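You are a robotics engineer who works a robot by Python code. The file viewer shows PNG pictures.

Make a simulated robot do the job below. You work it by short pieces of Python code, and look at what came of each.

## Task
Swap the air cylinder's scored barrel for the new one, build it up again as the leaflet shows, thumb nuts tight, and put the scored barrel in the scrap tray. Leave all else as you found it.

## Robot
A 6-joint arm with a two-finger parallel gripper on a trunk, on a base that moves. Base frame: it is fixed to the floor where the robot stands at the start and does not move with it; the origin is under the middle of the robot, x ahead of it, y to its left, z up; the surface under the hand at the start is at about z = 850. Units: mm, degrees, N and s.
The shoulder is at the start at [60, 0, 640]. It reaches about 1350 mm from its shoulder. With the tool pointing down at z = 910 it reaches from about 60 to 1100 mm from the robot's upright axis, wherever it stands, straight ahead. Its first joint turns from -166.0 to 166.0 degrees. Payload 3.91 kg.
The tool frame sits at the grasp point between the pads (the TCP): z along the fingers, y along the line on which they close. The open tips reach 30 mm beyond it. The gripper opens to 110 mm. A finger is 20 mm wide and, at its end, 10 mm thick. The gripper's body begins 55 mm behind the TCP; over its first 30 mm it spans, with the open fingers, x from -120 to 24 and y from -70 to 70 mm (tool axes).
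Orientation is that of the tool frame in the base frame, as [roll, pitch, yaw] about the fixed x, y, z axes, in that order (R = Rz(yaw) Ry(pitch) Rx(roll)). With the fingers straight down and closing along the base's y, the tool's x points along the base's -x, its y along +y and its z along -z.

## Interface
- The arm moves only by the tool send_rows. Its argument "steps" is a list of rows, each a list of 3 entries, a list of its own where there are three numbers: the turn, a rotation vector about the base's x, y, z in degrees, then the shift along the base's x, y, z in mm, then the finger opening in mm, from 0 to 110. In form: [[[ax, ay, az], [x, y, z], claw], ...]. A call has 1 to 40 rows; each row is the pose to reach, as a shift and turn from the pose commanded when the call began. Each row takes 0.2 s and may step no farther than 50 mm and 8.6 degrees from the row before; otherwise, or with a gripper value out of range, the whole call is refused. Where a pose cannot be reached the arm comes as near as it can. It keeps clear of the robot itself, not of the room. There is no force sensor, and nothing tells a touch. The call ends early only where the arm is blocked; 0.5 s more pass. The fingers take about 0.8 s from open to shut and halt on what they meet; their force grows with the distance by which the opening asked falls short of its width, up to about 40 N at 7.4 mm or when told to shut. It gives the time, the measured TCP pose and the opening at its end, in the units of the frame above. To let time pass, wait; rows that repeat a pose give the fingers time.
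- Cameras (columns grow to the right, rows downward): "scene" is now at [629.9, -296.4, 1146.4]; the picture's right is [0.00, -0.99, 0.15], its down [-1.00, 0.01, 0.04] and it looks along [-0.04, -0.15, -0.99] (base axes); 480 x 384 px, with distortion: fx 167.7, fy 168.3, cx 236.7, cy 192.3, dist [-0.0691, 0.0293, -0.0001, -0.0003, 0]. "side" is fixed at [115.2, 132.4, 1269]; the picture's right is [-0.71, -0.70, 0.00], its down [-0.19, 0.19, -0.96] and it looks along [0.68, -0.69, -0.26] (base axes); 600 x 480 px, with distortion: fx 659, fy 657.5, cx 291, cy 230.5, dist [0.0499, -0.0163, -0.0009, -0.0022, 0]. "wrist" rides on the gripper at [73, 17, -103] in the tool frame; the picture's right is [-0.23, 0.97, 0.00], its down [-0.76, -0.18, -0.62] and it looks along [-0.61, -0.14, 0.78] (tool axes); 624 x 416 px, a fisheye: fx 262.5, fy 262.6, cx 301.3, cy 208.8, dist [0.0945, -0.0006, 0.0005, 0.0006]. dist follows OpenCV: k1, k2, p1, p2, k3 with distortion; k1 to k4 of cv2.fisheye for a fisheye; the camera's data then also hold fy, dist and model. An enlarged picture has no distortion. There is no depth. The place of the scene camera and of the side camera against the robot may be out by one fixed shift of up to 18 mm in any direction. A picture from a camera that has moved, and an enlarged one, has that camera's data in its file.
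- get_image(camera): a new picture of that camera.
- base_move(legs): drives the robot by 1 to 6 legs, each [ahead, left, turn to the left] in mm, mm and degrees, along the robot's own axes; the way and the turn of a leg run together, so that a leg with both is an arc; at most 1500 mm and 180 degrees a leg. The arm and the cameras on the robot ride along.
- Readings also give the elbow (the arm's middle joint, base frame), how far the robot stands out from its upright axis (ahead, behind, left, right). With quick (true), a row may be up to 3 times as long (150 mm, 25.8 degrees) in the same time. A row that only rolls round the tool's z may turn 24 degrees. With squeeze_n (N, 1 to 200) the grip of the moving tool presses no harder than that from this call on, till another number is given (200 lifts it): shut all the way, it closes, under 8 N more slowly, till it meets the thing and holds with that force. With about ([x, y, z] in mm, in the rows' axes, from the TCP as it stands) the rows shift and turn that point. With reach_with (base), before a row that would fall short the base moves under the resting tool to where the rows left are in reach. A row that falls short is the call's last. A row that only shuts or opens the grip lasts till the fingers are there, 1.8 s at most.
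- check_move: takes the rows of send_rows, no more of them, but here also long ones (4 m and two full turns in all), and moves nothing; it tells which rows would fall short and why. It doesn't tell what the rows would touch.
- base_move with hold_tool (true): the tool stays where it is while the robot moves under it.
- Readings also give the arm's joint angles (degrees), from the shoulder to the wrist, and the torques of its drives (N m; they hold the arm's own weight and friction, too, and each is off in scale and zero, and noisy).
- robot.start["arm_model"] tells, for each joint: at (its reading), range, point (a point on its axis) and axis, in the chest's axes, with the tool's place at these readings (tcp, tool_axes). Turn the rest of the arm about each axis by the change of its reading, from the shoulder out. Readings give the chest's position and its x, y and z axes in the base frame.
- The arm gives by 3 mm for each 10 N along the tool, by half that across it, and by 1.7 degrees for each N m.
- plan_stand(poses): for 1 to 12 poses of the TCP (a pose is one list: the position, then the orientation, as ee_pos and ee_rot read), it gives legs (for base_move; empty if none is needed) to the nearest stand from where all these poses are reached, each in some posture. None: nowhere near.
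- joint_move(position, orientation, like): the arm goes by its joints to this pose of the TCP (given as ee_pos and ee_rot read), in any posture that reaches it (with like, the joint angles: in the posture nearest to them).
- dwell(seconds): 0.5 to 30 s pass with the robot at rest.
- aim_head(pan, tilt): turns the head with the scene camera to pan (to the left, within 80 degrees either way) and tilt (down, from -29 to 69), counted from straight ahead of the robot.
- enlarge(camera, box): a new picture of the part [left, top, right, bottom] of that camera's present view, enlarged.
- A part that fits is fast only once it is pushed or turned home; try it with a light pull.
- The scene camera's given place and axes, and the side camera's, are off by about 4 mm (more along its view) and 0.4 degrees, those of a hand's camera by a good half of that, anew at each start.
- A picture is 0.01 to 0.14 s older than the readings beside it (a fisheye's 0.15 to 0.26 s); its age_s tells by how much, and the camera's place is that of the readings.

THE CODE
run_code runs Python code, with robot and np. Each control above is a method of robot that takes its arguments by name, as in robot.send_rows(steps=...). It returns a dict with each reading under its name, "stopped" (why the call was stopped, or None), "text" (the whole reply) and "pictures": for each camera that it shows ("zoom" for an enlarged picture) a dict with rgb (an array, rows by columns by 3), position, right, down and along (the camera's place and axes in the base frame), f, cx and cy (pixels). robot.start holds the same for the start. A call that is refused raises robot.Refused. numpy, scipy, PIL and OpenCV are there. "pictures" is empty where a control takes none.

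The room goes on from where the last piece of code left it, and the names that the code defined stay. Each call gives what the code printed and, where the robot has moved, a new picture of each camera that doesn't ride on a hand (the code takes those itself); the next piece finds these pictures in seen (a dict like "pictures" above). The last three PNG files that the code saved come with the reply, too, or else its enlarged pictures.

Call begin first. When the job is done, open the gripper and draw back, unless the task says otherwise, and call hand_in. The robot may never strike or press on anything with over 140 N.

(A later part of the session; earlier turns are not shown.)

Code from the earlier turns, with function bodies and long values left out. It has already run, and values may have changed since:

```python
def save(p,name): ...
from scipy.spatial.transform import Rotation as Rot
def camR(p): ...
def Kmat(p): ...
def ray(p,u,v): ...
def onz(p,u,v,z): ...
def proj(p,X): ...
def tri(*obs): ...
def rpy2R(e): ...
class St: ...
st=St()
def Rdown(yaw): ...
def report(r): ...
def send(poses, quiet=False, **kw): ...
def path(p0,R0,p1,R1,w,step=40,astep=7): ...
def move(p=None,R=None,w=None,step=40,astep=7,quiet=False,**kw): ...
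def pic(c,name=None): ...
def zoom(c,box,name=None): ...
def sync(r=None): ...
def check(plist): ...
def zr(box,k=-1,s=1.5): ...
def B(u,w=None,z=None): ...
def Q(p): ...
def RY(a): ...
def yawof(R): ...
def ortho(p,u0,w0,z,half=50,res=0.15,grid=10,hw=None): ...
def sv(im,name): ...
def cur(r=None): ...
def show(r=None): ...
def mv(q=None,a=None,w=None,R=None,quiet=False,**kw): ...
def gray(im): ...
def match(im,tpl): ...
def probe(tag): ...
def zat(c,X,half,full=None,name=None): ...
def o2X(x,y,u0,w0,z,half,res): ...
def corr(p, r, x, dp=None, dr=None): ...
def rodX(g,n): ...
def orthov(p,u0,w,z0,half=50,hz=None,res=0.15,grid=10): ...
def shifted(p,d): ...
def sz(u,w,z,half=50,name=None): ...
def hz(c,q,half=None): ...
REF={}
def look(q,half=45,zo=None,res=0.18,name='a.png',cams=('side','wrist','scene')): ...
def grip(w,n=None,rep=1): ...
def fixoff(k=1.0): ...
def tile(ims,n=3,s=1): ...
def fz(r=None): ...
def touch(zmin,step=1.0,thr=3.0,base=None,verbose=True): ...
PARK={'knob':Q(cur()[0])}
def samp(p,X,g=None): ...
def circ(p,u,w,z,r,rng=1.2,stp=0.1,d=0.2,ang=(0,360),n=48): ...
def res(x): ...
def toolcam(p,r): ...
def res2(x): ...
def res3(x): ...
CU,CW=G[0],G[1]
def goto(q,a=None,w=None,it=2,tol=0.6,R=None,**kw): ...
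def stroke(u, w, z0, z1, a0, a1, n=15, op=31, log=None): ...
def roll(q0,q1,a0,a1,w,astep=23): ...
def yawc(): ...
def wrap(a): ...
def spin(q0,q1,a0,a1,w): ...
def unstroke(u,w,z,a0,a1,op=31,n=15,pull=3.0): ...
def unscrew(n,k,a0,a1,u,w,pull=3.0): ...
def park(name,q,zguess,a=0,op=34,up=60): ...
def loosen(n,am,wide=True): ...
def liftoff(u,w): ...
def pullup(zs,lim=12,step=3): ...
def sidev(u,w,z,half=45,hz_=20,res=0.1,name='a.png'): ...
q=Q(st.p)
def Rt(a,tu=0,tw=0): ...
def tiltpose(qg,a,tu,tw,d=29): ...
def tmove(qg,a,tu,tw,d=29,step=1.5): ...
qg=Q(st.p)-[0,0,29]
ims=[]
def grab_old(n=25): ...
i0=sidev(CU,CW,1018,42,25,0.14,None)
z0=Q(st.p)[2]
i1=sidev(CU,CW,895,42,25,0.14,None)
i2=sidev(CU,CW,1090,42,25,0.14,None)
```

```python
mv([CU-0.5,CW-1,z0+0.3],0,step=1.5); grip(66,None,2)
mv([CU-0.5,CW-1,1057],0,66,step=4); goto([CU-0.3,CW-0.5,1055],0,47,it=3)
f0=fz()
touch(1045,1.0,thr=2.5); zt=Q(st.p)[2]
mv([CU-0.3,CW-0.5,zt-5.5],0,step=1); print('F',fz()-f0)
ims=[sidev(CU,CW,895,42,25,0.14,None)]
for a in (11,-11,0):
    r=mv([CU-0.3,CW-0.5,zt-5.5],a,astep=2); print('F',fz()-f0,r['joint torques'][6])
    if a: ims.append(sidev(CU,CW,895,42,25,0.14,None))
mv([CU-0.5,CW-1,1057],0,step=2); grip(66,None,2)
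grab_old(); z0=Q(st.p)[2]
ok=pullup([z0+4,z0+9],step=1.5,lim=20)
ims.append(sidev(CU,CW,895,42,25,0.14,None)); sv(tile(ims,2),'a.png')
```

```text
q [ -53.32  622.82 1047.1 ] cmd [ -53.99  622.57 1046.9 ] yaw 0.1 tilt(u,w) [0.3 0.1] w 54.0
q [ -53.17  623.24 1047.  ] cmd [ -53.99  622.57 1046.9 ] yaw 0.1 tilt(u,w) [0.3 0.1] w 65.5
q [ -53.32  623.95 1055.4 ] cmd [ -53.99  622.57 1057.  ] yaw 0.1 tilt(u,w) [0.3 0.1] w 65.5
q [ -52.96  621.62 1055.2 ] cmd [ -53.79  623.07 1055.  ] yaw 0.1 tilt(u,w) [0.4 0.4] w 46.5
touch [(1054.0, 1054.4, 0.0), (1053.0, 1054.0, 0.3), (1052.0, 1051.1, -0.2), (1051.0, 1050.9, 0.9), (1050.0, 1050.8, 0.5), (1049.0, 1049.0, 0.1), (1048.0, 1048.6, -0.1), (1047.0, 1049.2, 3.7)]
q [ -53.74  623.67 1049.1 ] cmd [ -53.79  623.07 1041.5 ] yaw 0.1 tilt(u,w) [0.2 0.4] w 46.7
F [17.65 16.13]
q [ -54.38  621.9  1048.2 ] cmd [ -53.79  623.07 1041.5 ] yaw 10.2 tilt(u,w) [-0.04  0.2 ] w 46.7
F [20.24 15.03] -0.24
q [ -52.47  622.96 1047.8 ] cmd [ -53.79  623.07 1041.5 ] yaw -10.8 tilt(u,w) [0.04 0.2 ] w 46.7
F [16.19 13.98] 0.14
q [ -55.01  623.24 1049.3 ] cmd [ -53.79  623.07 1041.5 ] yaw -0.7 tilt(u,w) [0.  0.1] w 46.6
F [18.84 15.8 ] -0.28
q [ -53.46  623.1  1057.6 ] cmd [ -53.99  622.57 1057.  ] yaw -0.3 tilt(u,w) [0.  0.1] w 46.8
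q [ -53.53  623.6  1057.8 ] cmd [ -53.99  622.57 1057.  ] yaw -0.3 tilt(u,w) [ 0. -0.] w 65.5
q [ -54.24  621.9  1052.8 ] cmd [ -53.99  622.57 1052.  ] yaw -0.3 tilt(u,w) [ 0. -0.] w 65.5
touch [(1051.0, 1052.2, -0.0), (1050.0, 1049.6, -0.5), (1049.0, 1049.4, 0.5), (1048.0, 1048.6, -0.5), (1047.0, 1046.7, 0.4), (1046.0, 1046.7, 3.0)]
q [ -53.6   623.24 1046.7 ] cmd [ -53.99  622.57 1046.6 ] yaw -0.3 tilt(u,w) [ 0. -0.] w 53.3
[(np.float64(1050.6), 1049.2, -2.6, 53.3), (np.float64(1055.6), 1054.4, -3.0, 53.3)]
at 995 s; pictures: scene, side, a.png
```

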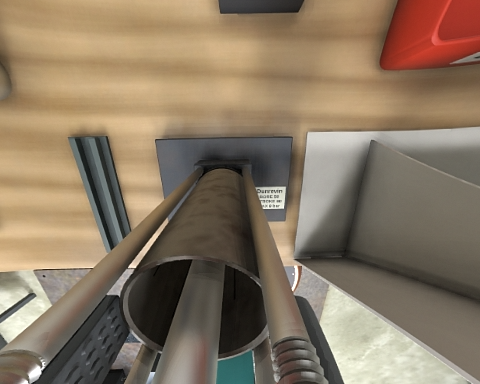

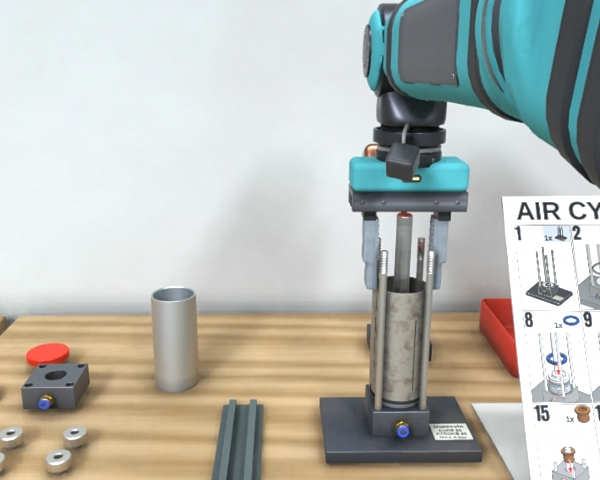

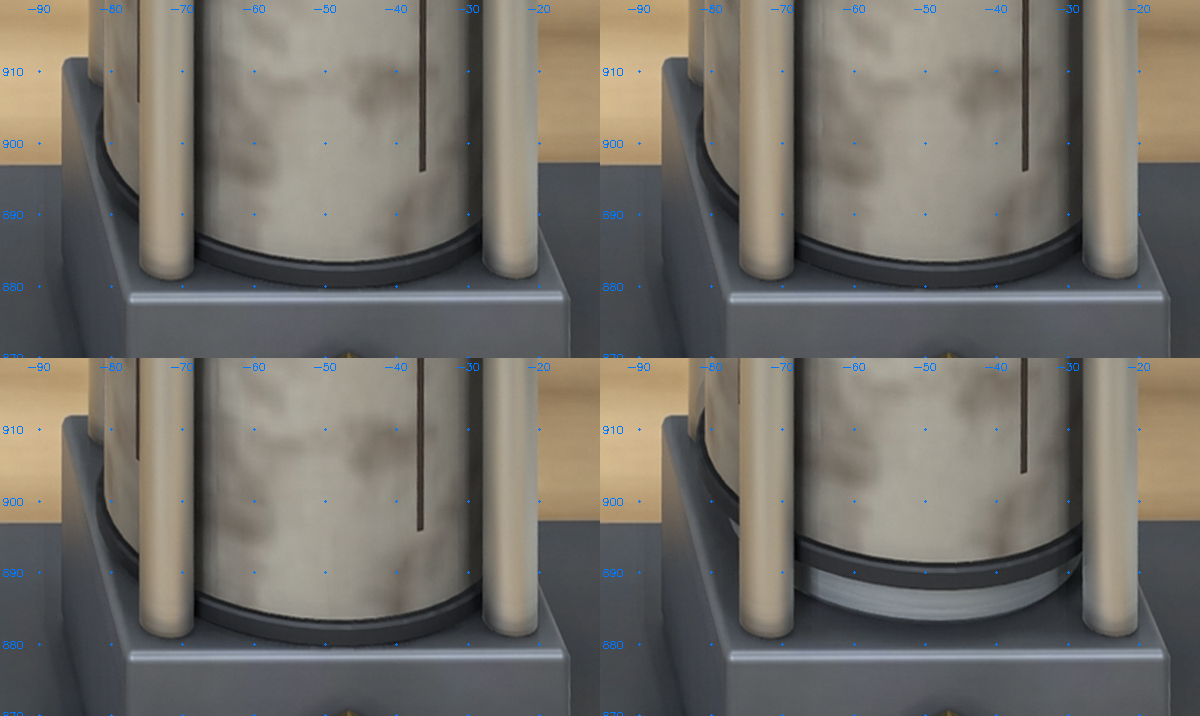

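```python
ims=[]
for z in (1075,1095,1112):
    ok=pullup([z],step=2.5,lim=8); show()
    ims.append(sidev(CU,CW,925,42,48,0.15,None))
    if st.last['width']<50: break
sv(tile(ims,3),'a.png')
_=sidev(CU,CW,1085,45,20,0.1,'b.png')
```

```text
[(1075, 1074.1, 0.0, 53.3)]
q [ -53.81  622.04 1074.1 ] cmd [ -53.99  622.57 1075.  ] yaw -0.3 tilt(u,w) [ 0. -0.] w 53.3
[(1095, 1094.1, -0.1, 53.3)]
q [ -54.52  621.48 1094.1 ] cmd [ -53.99  622.57 1095.  ] yaw -0.3 tilt(u,w) [ 0. -0.] w 53.3
[(1112, 1112.0, 0.5, 53.3)]
q [ -54.94  622.89 1112.  ] cmd [ -53.99  622.57 1112.  ] yaw -0.3 tilt(u,w) [ 0. -0.] w 53.3
at 1001 s; pictures: scene, side, a.png, b.png
```

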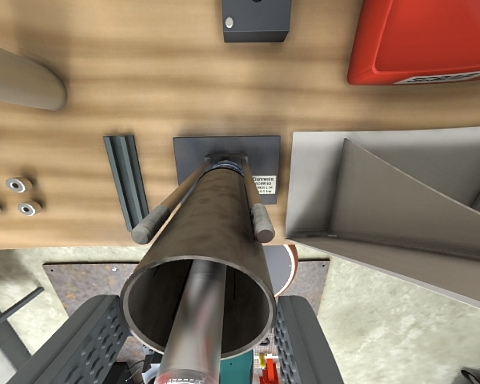

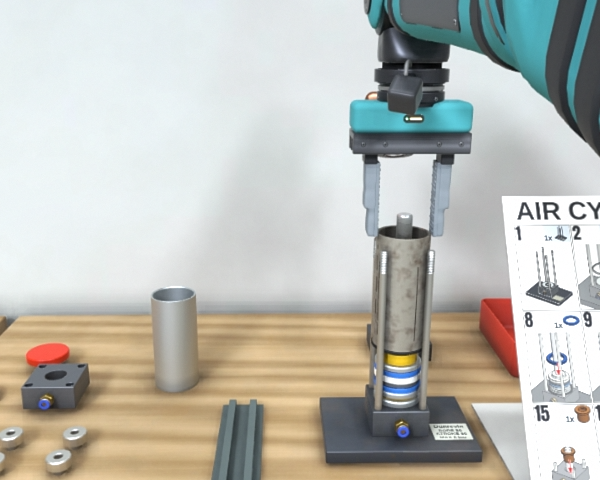

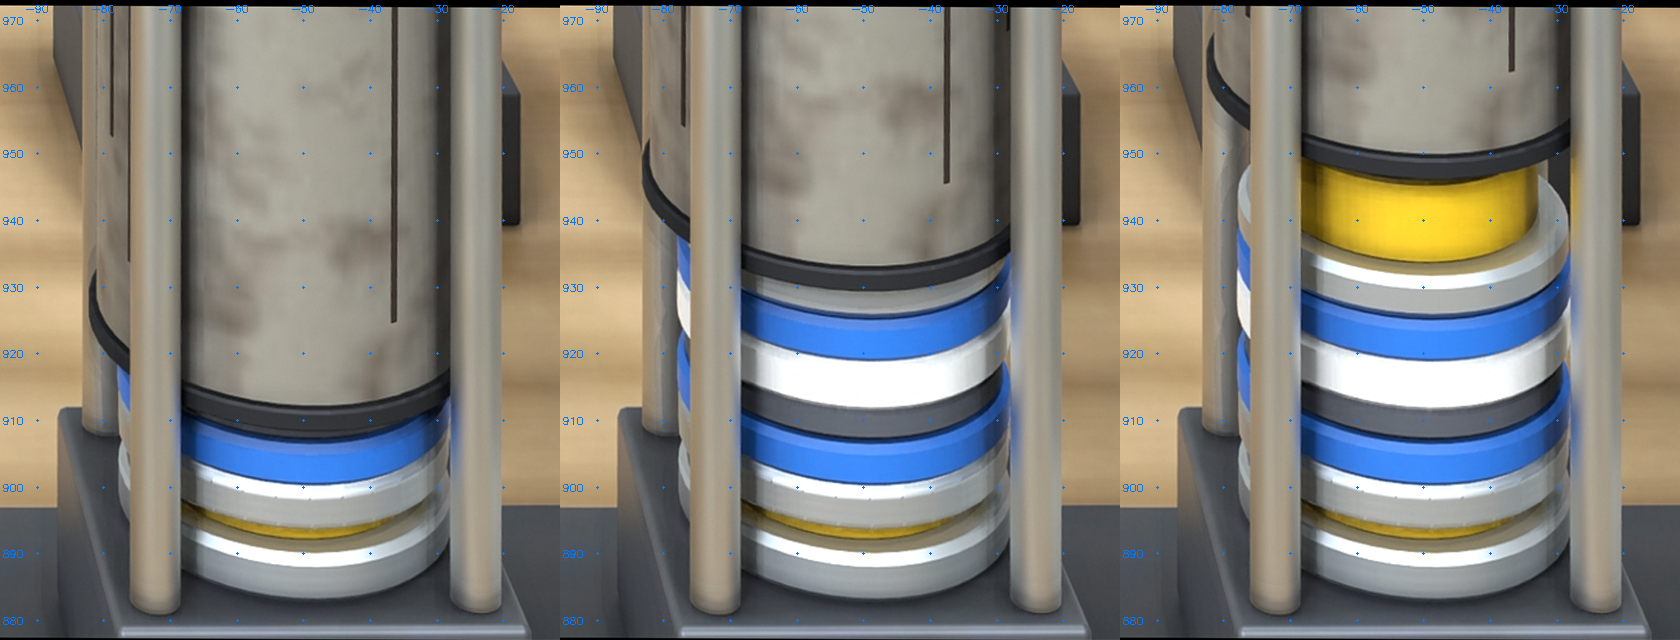

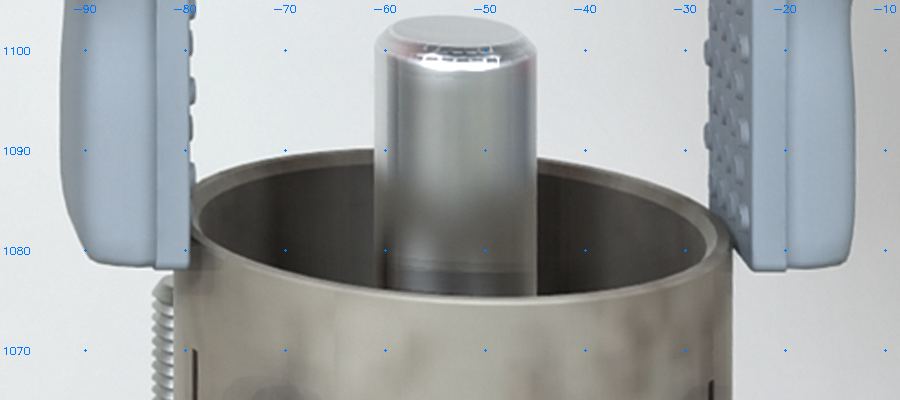

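```python
REF['piston']=sz(CU,CW,925,55)
ims=[]
for z in (1150,1185,1205,1225,1265):
    ok=pullup([z],step=3,lim=8); show()
    ims.append(sidev(CU,CW,z-148,42,30,0.2,None))
    if st.last['width']<50 or not ok: break
ims.append(sidev(CU,CW,915,42,30,0.2,None))
sv(tile(ims,3),'a.png')
```

```text
[(1150, 1149.0, -0.7, 53.3)]
q [ -54.45  622.96 1149.  ] cmd [ -53.99  622.57 1150.  ] yaw -0.3 tilt(u,w) [ 0. -0.] w 53.3
[(1185, 1185.5, -0.3, 53.3)]
q [ -54.45  622.11 1185.5 ] cmd [ -53.99  622.57 1185.  ] yaw -0.3 tilt(u,w) [ 0. -0.] w 53.3
[(1205, 1203.0, -0.2, 53.3)]
q [ -53.25  622.32 1203.  ] cmd [ -53.99  622.57 1205.  ] yaw -0.3 tilt(u,w) [ 0. -0.] w 53.3
[(1225, 1223.8, -0.9, 53.3)]
q [ -55.3   622.11 1223.8 ] cmd [ -53.99  622.57 1225.  ] yaw -0.3 tilt(u,w) [ 0. -0.] w 53.3
[(1265, 1264.2, -1.1, 53.3)]
q [ -54.8   622.18 1264.2 ] cmd [ -53.99  622.57 1265.  ] yaw -0.3 tilt(u,w) [ 0. -0.] w 53.3
at 1013 s; pictures: scene, side, a.png
```

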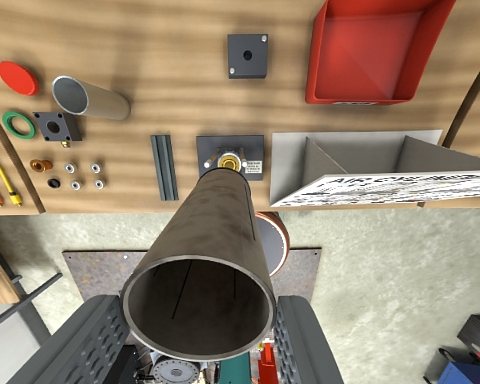

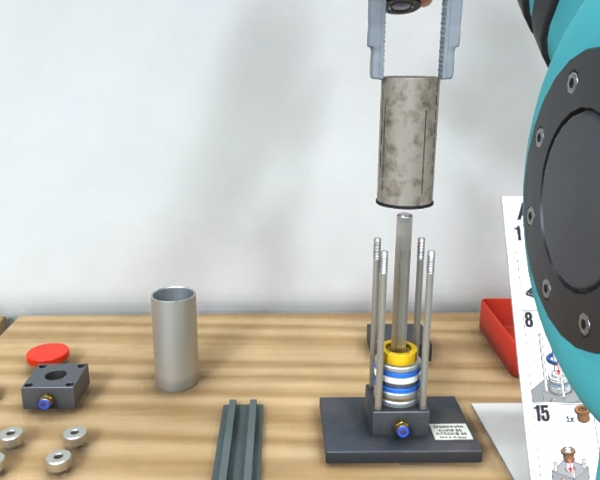

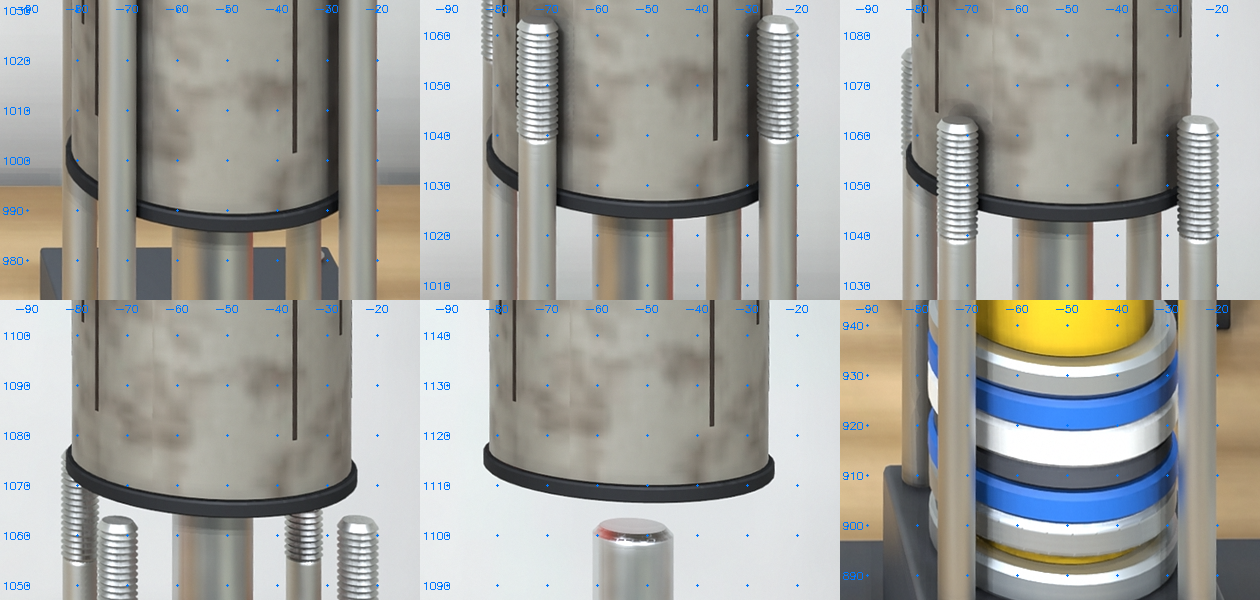

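```python
mv([-180,720,1262],0,step=10); mv([-180,720,1030],0,step=14); goto([-180,720,1008],0,it=1,step=5)
ok=touch(994,1.2,thr=3.5); show()
if ok:
    mv(Q(st.p)+[0,0,0.8],quiet=True); PARK['old']=Q(cur()[0]); grip(68,None,2); mv(Q(st.p)+[0,0,25],step=8)
    L=look([-180,721,973],half=40,res=0.15,cams=('wrist','scene'))
```

```text
q [-181.44  720.68 1261.3 ] cmd [-180.  720. 1262.] yaw -0.3 tilt(u,w) [ 0. -0.] w 53.3
q [-179.96  718.21 1027.6 ] cmd [-180.  720. 1030.] yaw -0.3 tilt(u,w) [0.2 0.4] w 53.3
q [-179.75  719.98 1006.8 ] cmd [-180.  720. 1008.] yaw -0.3 tilt(u,w) [0.2 0.4] w 53.3
touch [(1006.8, 1006.8, 0.4), (1005.6, 1005.3, 0.2), (1004.4, 1005.4, -0.3), (1003.2, 1003.6, -0.5), (1002.0, 1001.8, -0.5), (1000.8, 1001.7, -0.3), (999.6, 1001.6, 1.8), (998.4, 1001.1, 4.8)]
q [-180.45  720.26 1001.1 ] cmd [-180.   720.   998.4] yaw -0.2 tilt(u,w) [0.  0.5] w 53.3
q [-179.89  718.99  998.8 ] cmd [-180.   720.   999.2] yaw -0.3 tilt(u,w) [-0.1  0.3] w 68.8
q [-178.47  719.41 1022.8 ] cmd [-180.   720.  1024.2] yaw -0.3 tilt(u,w) [-0.1  0.3] w 68.8
at 1029 s; pictures: scene, side, a.png
```

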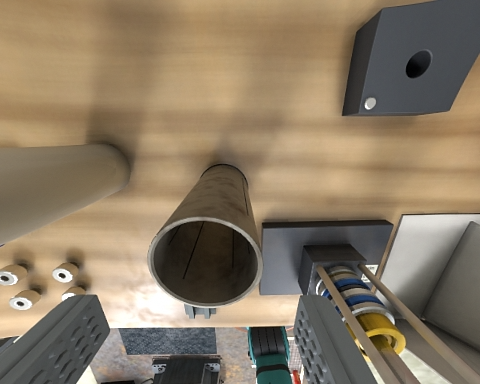

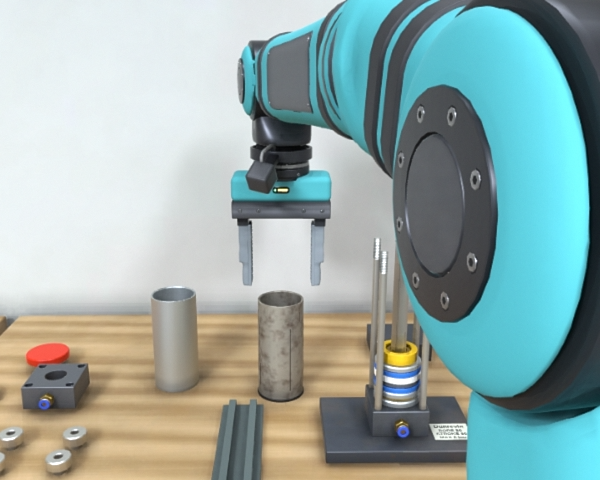

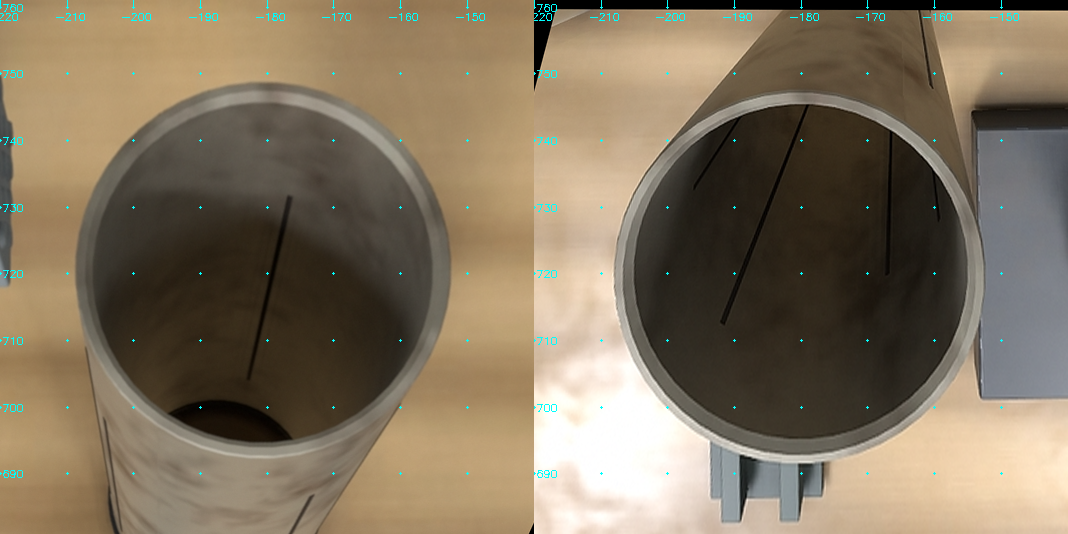

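```python
goto([-180.5,719.2,976],0,68,it=3,step=8)
grip(0,40)
mv([-180.5,719.2,1000],0,step=6); 
i0=sidev(-180,720,875,42,25,0.14,None)
mv([-180,720,1245],0,step=25,quiet=True); goto([CU-0.3,CW-1,1240],0,it=3,step=20)
i1=sidev(CU,CW,1110,42,25,0.14,None)
goto([CU-0.3,CW-1,1200],0,it=3,step=8)
i2=sidev(CU,CW,1072,42,25,0.14,None)
sv(tile([i0,i1,i2],3),'a.png')
L=look([CU,CW,1070.3],half=42,res=0.14,cams=('wrist','scene'),name='b.png')
```

```text
q [-180.1   719.62  976.  ] cmd [-180.5  719.2  976. ] yaw -0.2 tilt(u,w) [-0.1  0.3] w 68.8
q [-180.1   720.33  976.1 ] cmd [-180.5  719.2  976. ] yaw -0.3 tilt(u,w) [-0.1  0.1] w 53.5
q [-179.96  720.47 1000.3 ] cmd [-180.5  719.2 1000. ] yaw -0.3 tilt(u,w) [-0.1  0.2] w 53.5
q [ -53.67  623.03 1240.4 ] cmd [ -53.79  622.57 1240.  ] yaw -0.3 tilt(u,w) [-0.1  0.2] w 53.5
q [ -52.04  622.11 1199.3 ] cmd [ -53.79  622.57 1200.  ] yaw -0.3 tilt(u,w) [-0.1  0.1] w 53.5
at 1044 s; pictures: scene, side, a.png, b.png
```

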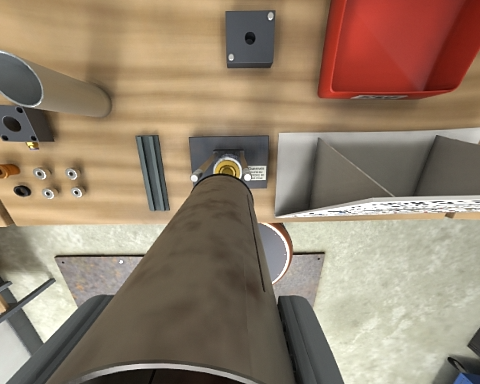

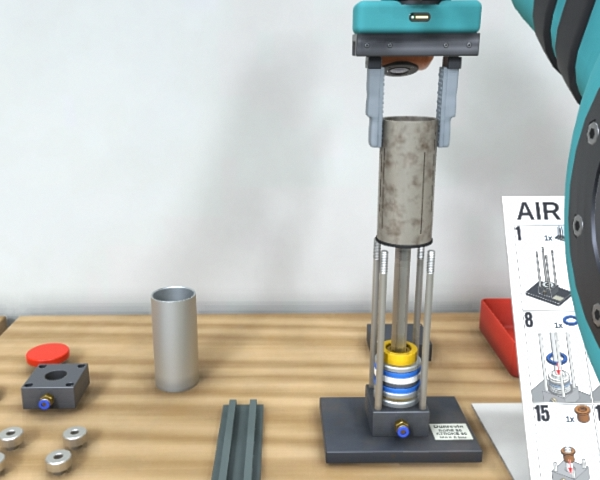

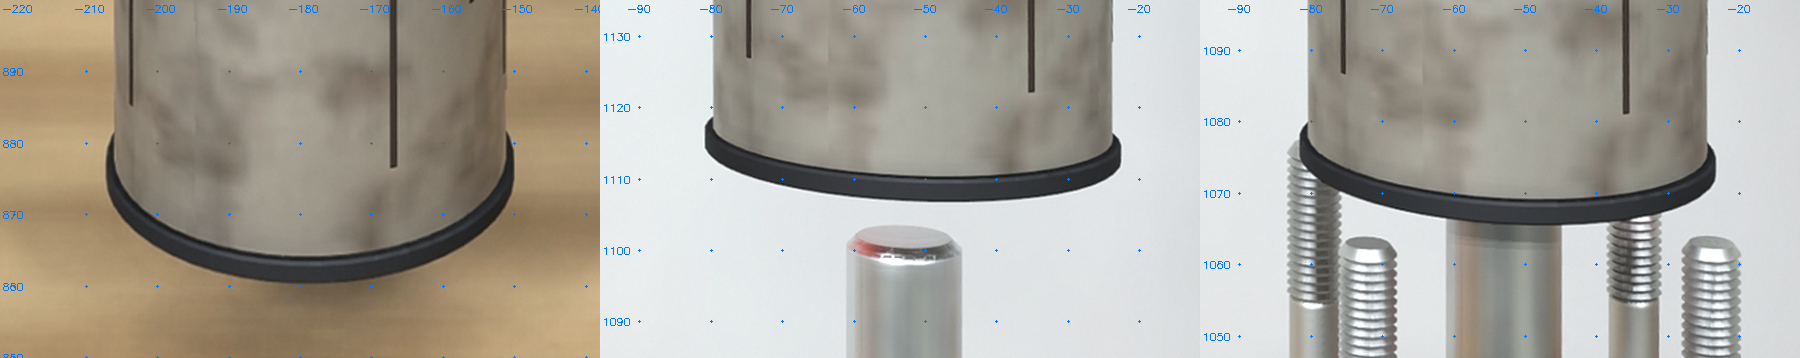

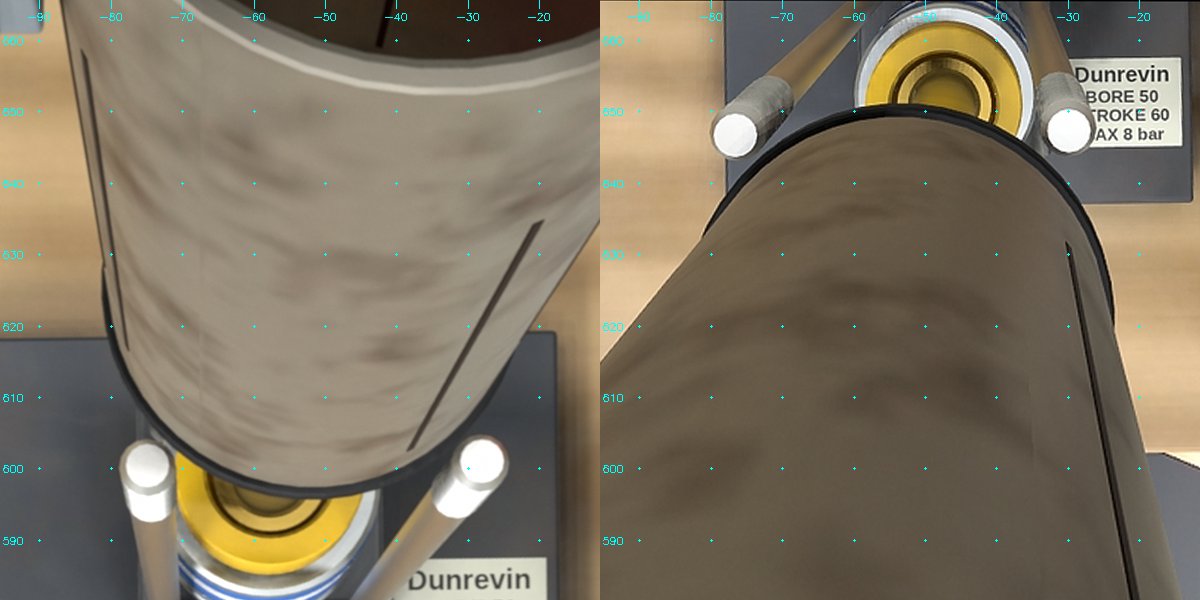

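```python
def descend(zs,lim=4,step=2,f0=None,base=True):
    f0=fz() if f0 is None else f0; q=Q(st.p); log=[]
    for z in zs:
        mv([q[0],q[1],z],None,step=step,quiet=True); d=float(np.mean(fz()-f0)); log.append((round(float(z),1),st.last['ee_pos'][2],round(d,1)))
        if d>lim: print('BLOCKED',log); return False
    print(log); return True
mv(Q(st.p)+[-0.4,0,0],quiet=True); f0=fz()
ok=descend([1197,1194,1191,1188,1182,1170,1150,1125,1100,1085],f0=f0,step=3)
show()
_=sidev(CU,CW,945,42,30,0.12)
```

```text
[(1197.0, 1196.4, 0.3), (1194.0, 1193.6, -0.1), (1191.0, 1190.3, 0.5), (1188.0, 1187.4, 0.6), (1182.0, 1182.1, 0.4), (1170.0, 1169.9, 0.2), (1150.0, 1149.1, 1.0), (1125.0, 1123.7, 1.2), (1100.0, 1099.3, 2.0), (1085.0, 1085.3, 1.1)]
q [ -53.74  622.11 1085.3 ] cmd [ -54.19  622.57 1085.  ] yaw -0.3 tilt(u,w) [-0.1  0.1] w 53.5
at 1057 s; pictures: scene, side, a.png
```

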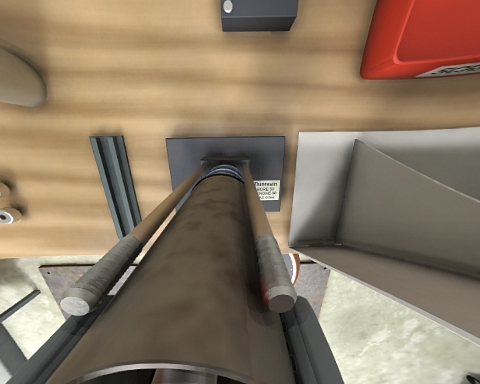

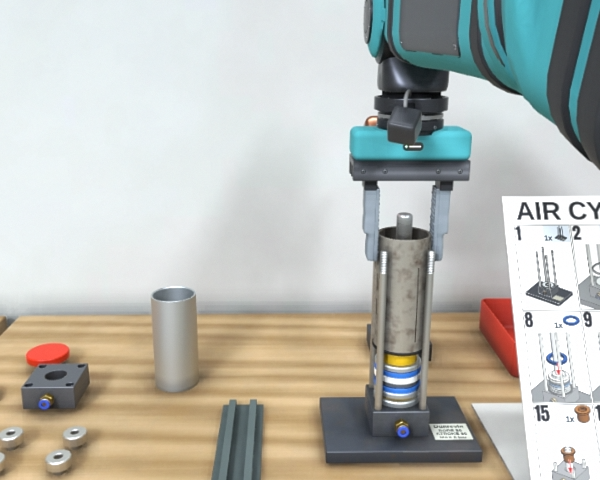

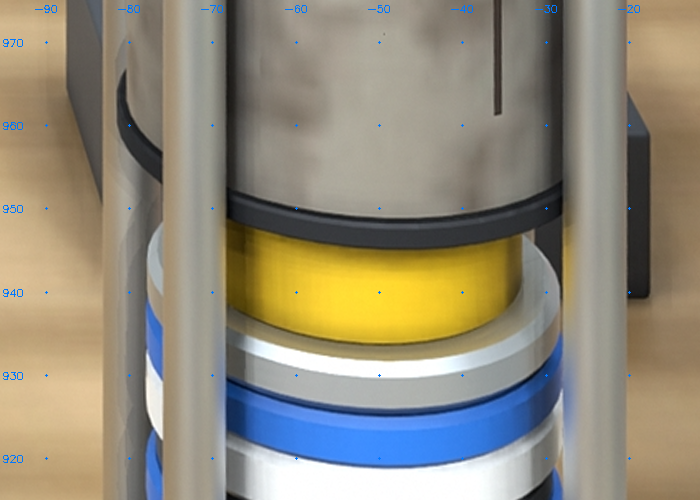

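```python
f0=fz()
ok=descend([1074,1071,1068,1065,1061,1057,1053,1050],f0=f0,step=1.5)
ims=[sidev(CU,CW,915,42,36,0.14,None)]
if ok:
    qg=Q(st.p)-[0,0,15]
    tmove(qg,0,-1.0,0,d=15); tmove(qg,0,-2.0,0,d=15); ims.append(sidev(CU,CW,915,42,36,0.14,None))
    f0=fz()
    for dz in (4,8,12):
        tmove(qg+[0,0,dz],0,-2.0,0,d=15); print('F',fz()-f0)
    ims.append(sidev(CU,CW,915,42,36,0.14,None))
sv(tile(ims,3),'a.png')
```

```text
BLOCKED [(1074.0, 1073.3, 0.8), (1071.0, 1070.6, 0.2), (1068.0, 1066.7, 1.0), (1065.0, 1063.2, 0.7), (1061.0, 1061.5, 2.7), (1057.0, 1061.2, 11.0)]
at 1063 s; pictures: scene, side, a.png
```

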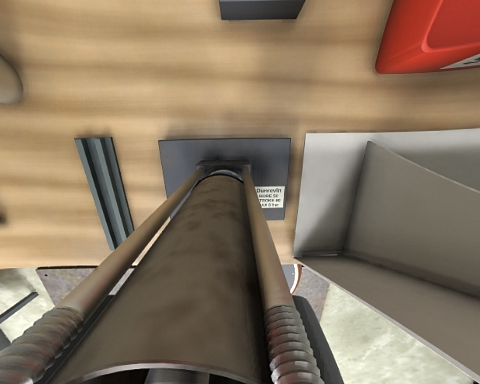

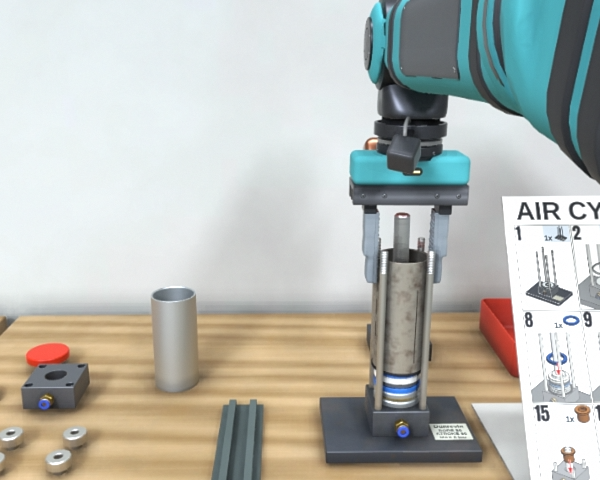

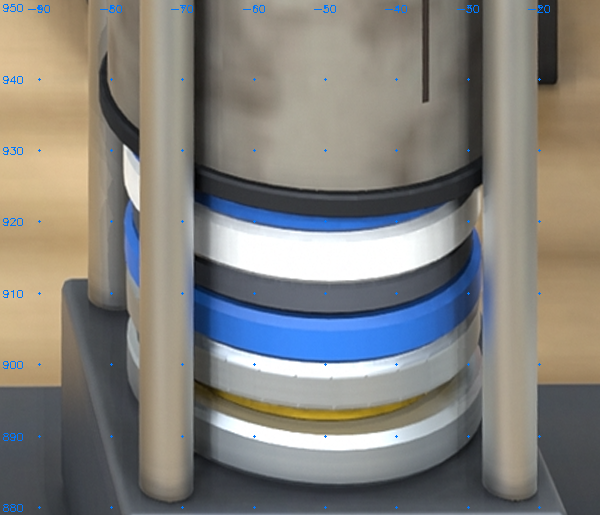

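```python
i0=sidev(CU,CW,1090,42,20,0.14,None)
mv(Q(st.p)+[0,0,6],step=1.5); print(fz()-f0)
i1=sidev(CU,CW,1090,42,20,0.14,None); i2=sidev(CU,CW,915,42,36,0.14,None)
z=hz('scene',[CU,CW+25,930],40); 
sv(tile([np.vstack([i0,i1]),i2,z['rgb']],3),'a.png')
```

```text
q [ -54.31  624.09 1060.5 ] cmd [ -54.19  622.57 1063.  ] yaw -0.1 tilt(u,w) [-0.  -0.1] w 53.5
[3.04 0.49]
at 1065 s; pictures: scene, side, a.png
```

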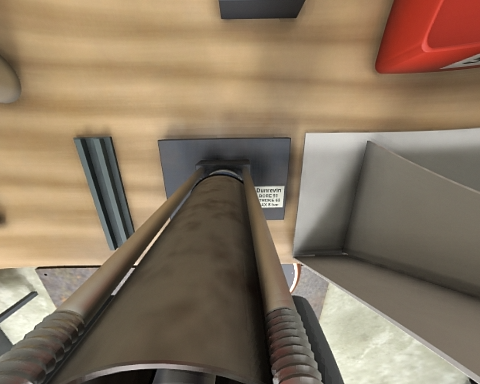

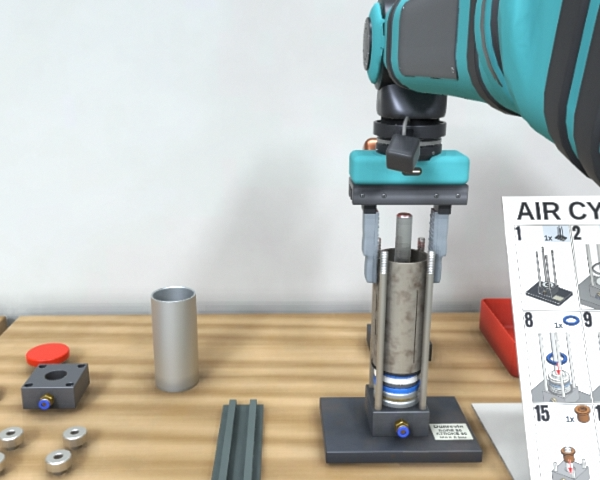

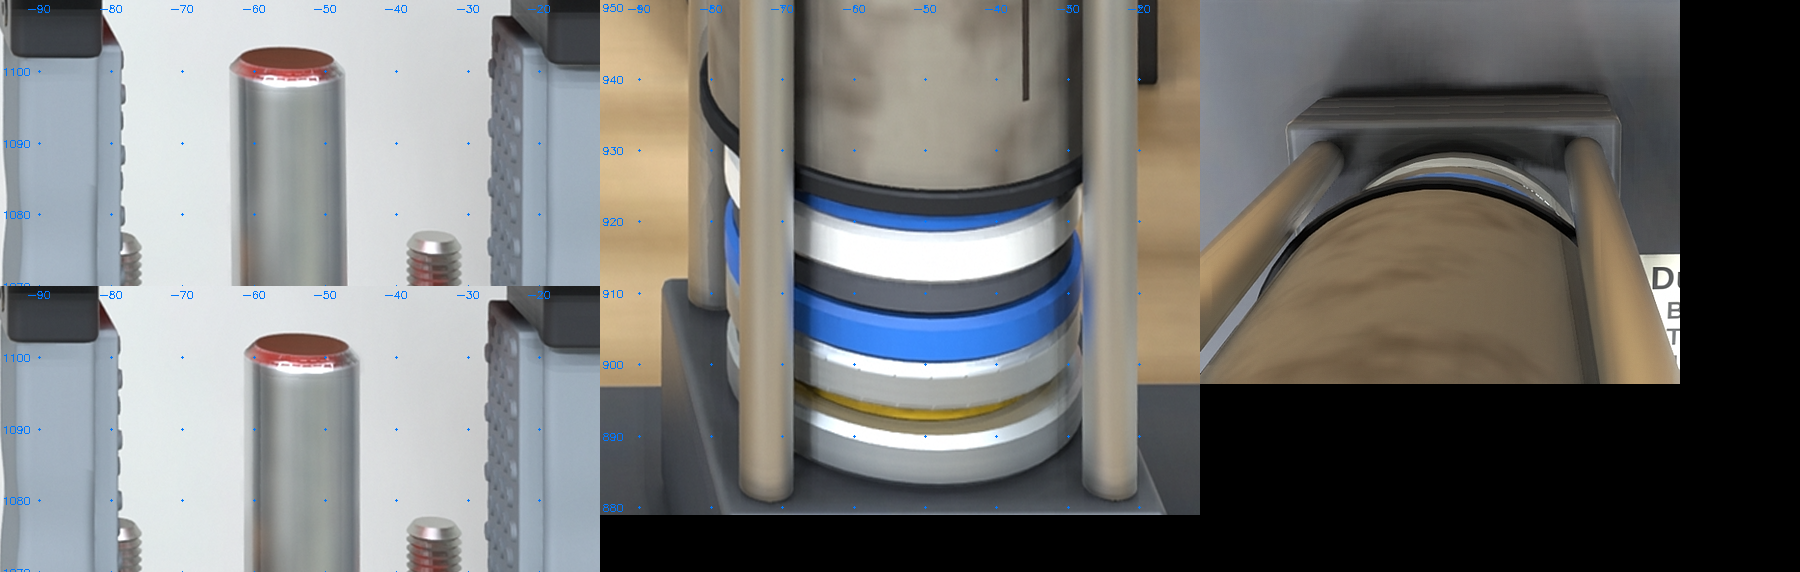

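```python
qg=Q(st.p)-[0,0,15]
tmove(qg+[0,0,2],0,-0.35,0,d=15); f0=fz()
ok=descend([1062,1060,1058,1056,1053,1050],f0=f0,step=1.5)
i1=sidev(CU,CW,1090,42,20,0.14,None); i2=sidev(CU,CW,915,42,36,0.14,None); sv(tile([i1,i2],2),'a.png')
```

```text
q [ -53.46  624.09 1064.3 ] cmd [ -54.1   622.57 1065.  ] yaw -0.2 tilt(u,w) [ 0.1 -0. ] w 53.5
    tq [0.49, -25.98, 0.44, -19.55, 0.19, -0.21, -0.1]
[(1062.0, 1061.6, 1.3), (1060.0, 1058.8, 0.1), (1058.0, 1058.3, 0.2), (1056.0, 1056.0, 0.5), (1053.0, 1052.9, 0.2), (1050.0, 1049.0, 0.4)]
at 1070 s; pictures: scene, side, a.png
```

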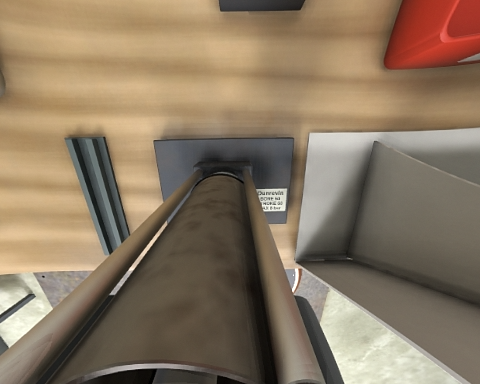

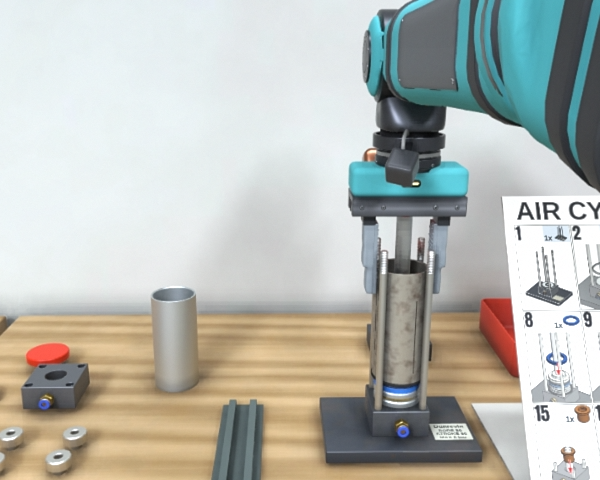

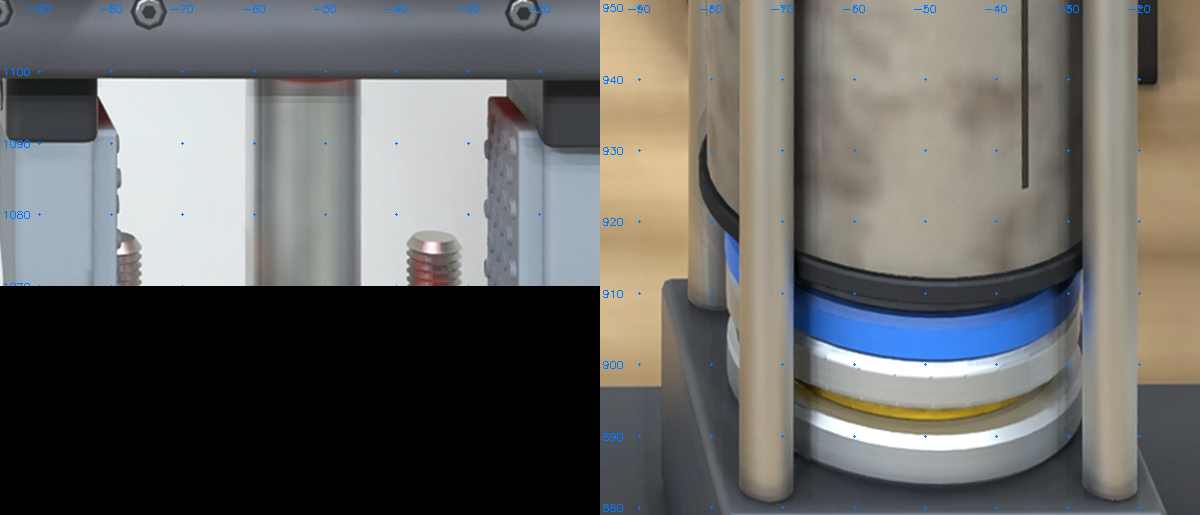

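```python
qg=Q(st.p+st.R.apply([0,0,15]))+[0,0,0.5]
tmove(qg,0,-1.3,0,d=15); tmove(qg,0,-2.3,0,d=15); ims=[sidev(CU,CW,915,42,36,0.14,None)]
f0=fz()
for dz in (4,8,12):
    tmove(qg+[0,0,dz],0,-2.3,0,d=15); print('F',fz()-f0)
ims.append(sidev(CU,CW,915,42,36,0.14,None)); ims.append(sidev(CU,CW,1075,42,36,0.14,None))
sv(tile(ims,3),'a.png')
```

```text
q [ -53.81  622.18 1049.3 ] cmd [ -53.85  622.57 1050.5 ] yaw -0.2 tilt(u,w) [-0.8  0.3] w 53.5
    tq [-0.29, -25.48, 0.51, -19.06, 0.21, -0.05, -0.06]
q [ -51.19  623.67 1050.1 ] cmd [ -53.59  622.57 1050.49] yaw -0.3 tilt(u,w) [-1.4  -0.09] w 53.5
    tq [-1.33, -25.45, 0.7, -19.83, 1.17, -0.2, -0.13]
q [ -52.68  623.74 1053.  ] cmd [ -53.59  622.57 1054.49] yaw -0.3 tilt(u,w) [-1.4  -0.19] w 53.5
    tq [-1.39, -26.77, 0.54, -20.22, 1.21, -0.28, -0.06]
F [-2.26 -0.78]
q [ -51.97  623.17 1056.9 ] cmd [ -53.59  622.57 1058.49] yaw -0.3 tilt(u,w) [-1.4  -0.09] w 53.5
    tq [-1.44, -26.61, 0.48, -20.34, 1.24, -0.26, -0.06]
F [-2.03 -1.04]
q [ -51.76  623.24 1062.1 ] cmd [ -53.59  622.57 1062.49] yaw -0.3 tilt(u,w) [-1.4  -0.09] w 53.5
    tq [-0.97, -25.81, 0.4, -20.34, 1.27, -0.08, -0.06]
F [-0.65 -1.03]
at 1074 s; pictures: scene, side, a.png
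```

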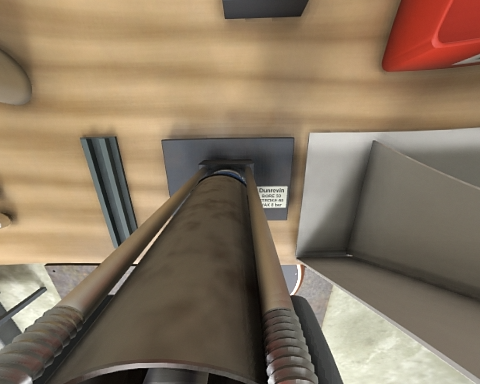

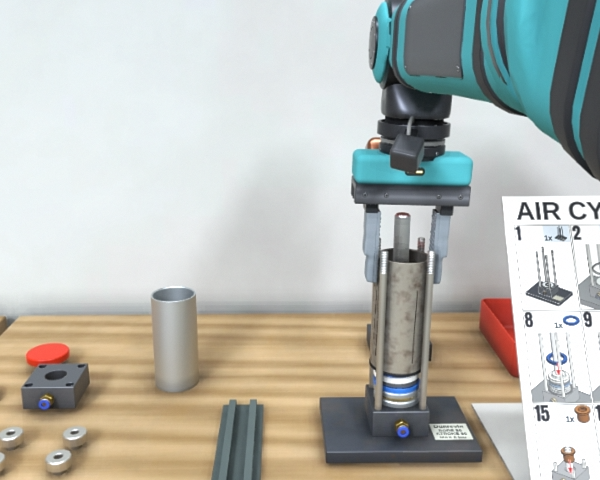

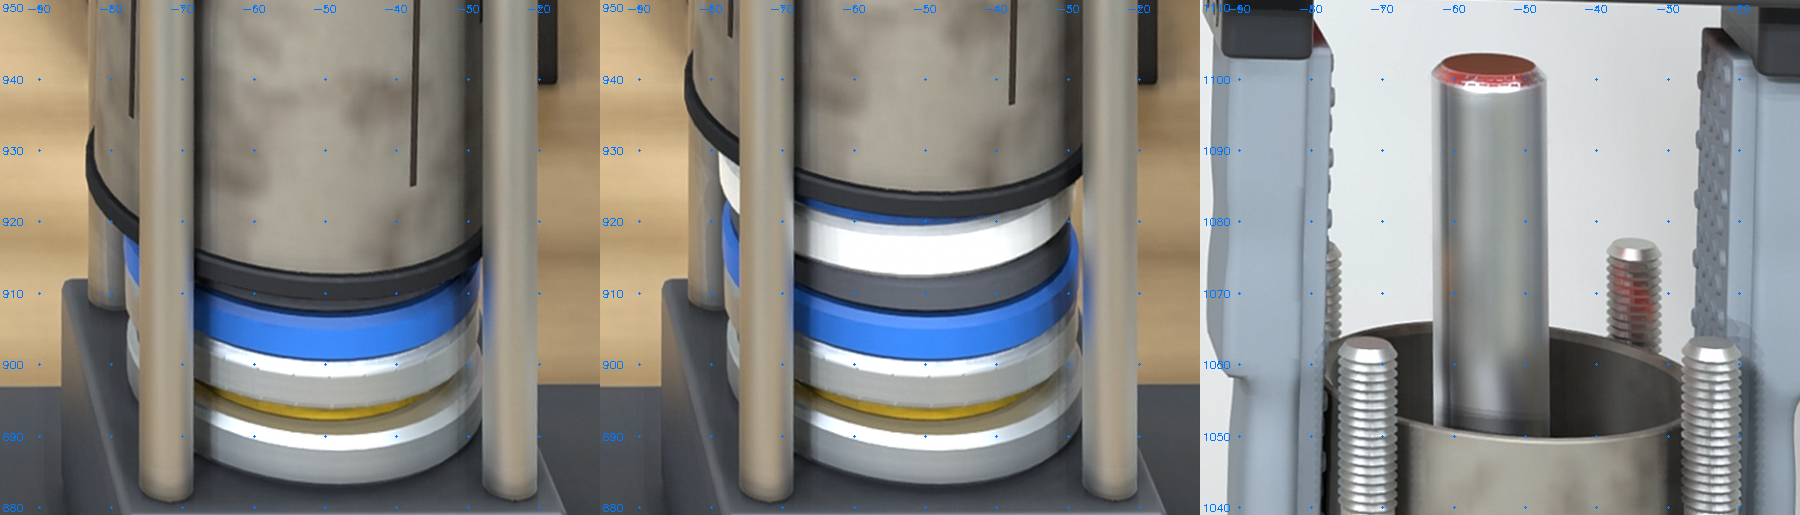

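```python
tmove(qg+[0,0,12],0,-0.35,0,d=15); tmove(qg+[0,0,27],0,-0.35,0,d=15,step=3)
ims=[sidev(CU,CW,930,42,48,0.18,None)]
q2=qg+[-1.5,0,27]
tmove(q2,0,-2.0,0,d=15); tmove(q2,0,-3.4,0,d=15); ims.append(sidev(CU,CW,930,42,48,0.18,None))
f0=fz()
for dz in (5,10,16):
    tmove(q2+[0,0,dz],0,-3.4,0,d=15,step=2.5); print('F',fz()-f0)
ims.append(sidev(CU,CW,930,42,48,0.18,None)); ims.append(sidev(CU,CW,1075,42,48,0.18,None))
sv(tile(ims,4),'a.png')
```

```text
q [ -53.67  622.75 1061.4 ] cmd [ -54.1   622.57 1062.5 ] yaw -0.1 tilt(u,w) [-0.4  0. ] w 53.5
    tq [0.0, -26.56, 0.59, -19.78, 0.27, 0.06, -0.05]
q [ -54.38  625.29 1075.6 ] cmd [ -54.1   622.57 1077.5 ] yaw -0.3 tilt(u,w) [-0.1  0.2] w 53.5
    tq [-0.65, -26.79, 0.76, -19.16, 0.21, -0.05, -0.04]
q [ -55.23  623.17 1075.1 ] cmd [ -55.17  622.57 1077.49] yaw -0.4 tilt(u,w) [-0.7  0.3] w 53.5
    tq [-2.73, -24.33, 0.47, -18.76, 1.56, -0.3, -0.21]
q [ -53.6   622.68 1075.3 ] cmd [ -54.8   622.57 1077.47] yaw -0.4 tilt(u,w) [-1.7   0.11] w 53.5
    tq [-2.83, -25.47, 0.4, -20.07, 2.11, -0.48, -0.04]
q [ -51.76  623.1  1081.8 ] cmd [ -54.8   622.57 1082.47] yaw -0.4 tilt(u,w) [-2.    0.21] w 53.5
    tq [-2.14, -25.88, 0.49, -20.15, 1.81, -0.48, -0.04]
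F [-0.68 -0.12]
q [ -52.75  622.25 1084.7 ] cmd [ -54.8   622.57 1087.47] yaw -0.4 tilt(u,w) [-2.    0.21] w 53.5
    tq [-2.93, -26.18, 0.9, -20.73, 1.88, -0.21, 0.0]
F [-1.26 -1.07]
q [ -53.25  622.89 1091.8 ] cmd [ -54.8   622.57 1093.47] yaw -0.4 tilt(u,w) [-1.9   0.11] w 53.5
    tq [-3.06, -26.2, 0.4, -20.43, 2.04, -0.41, 0.03]
F [-1.24 -0.76]
at 1081 s; pictures: scene, side, a.png
```

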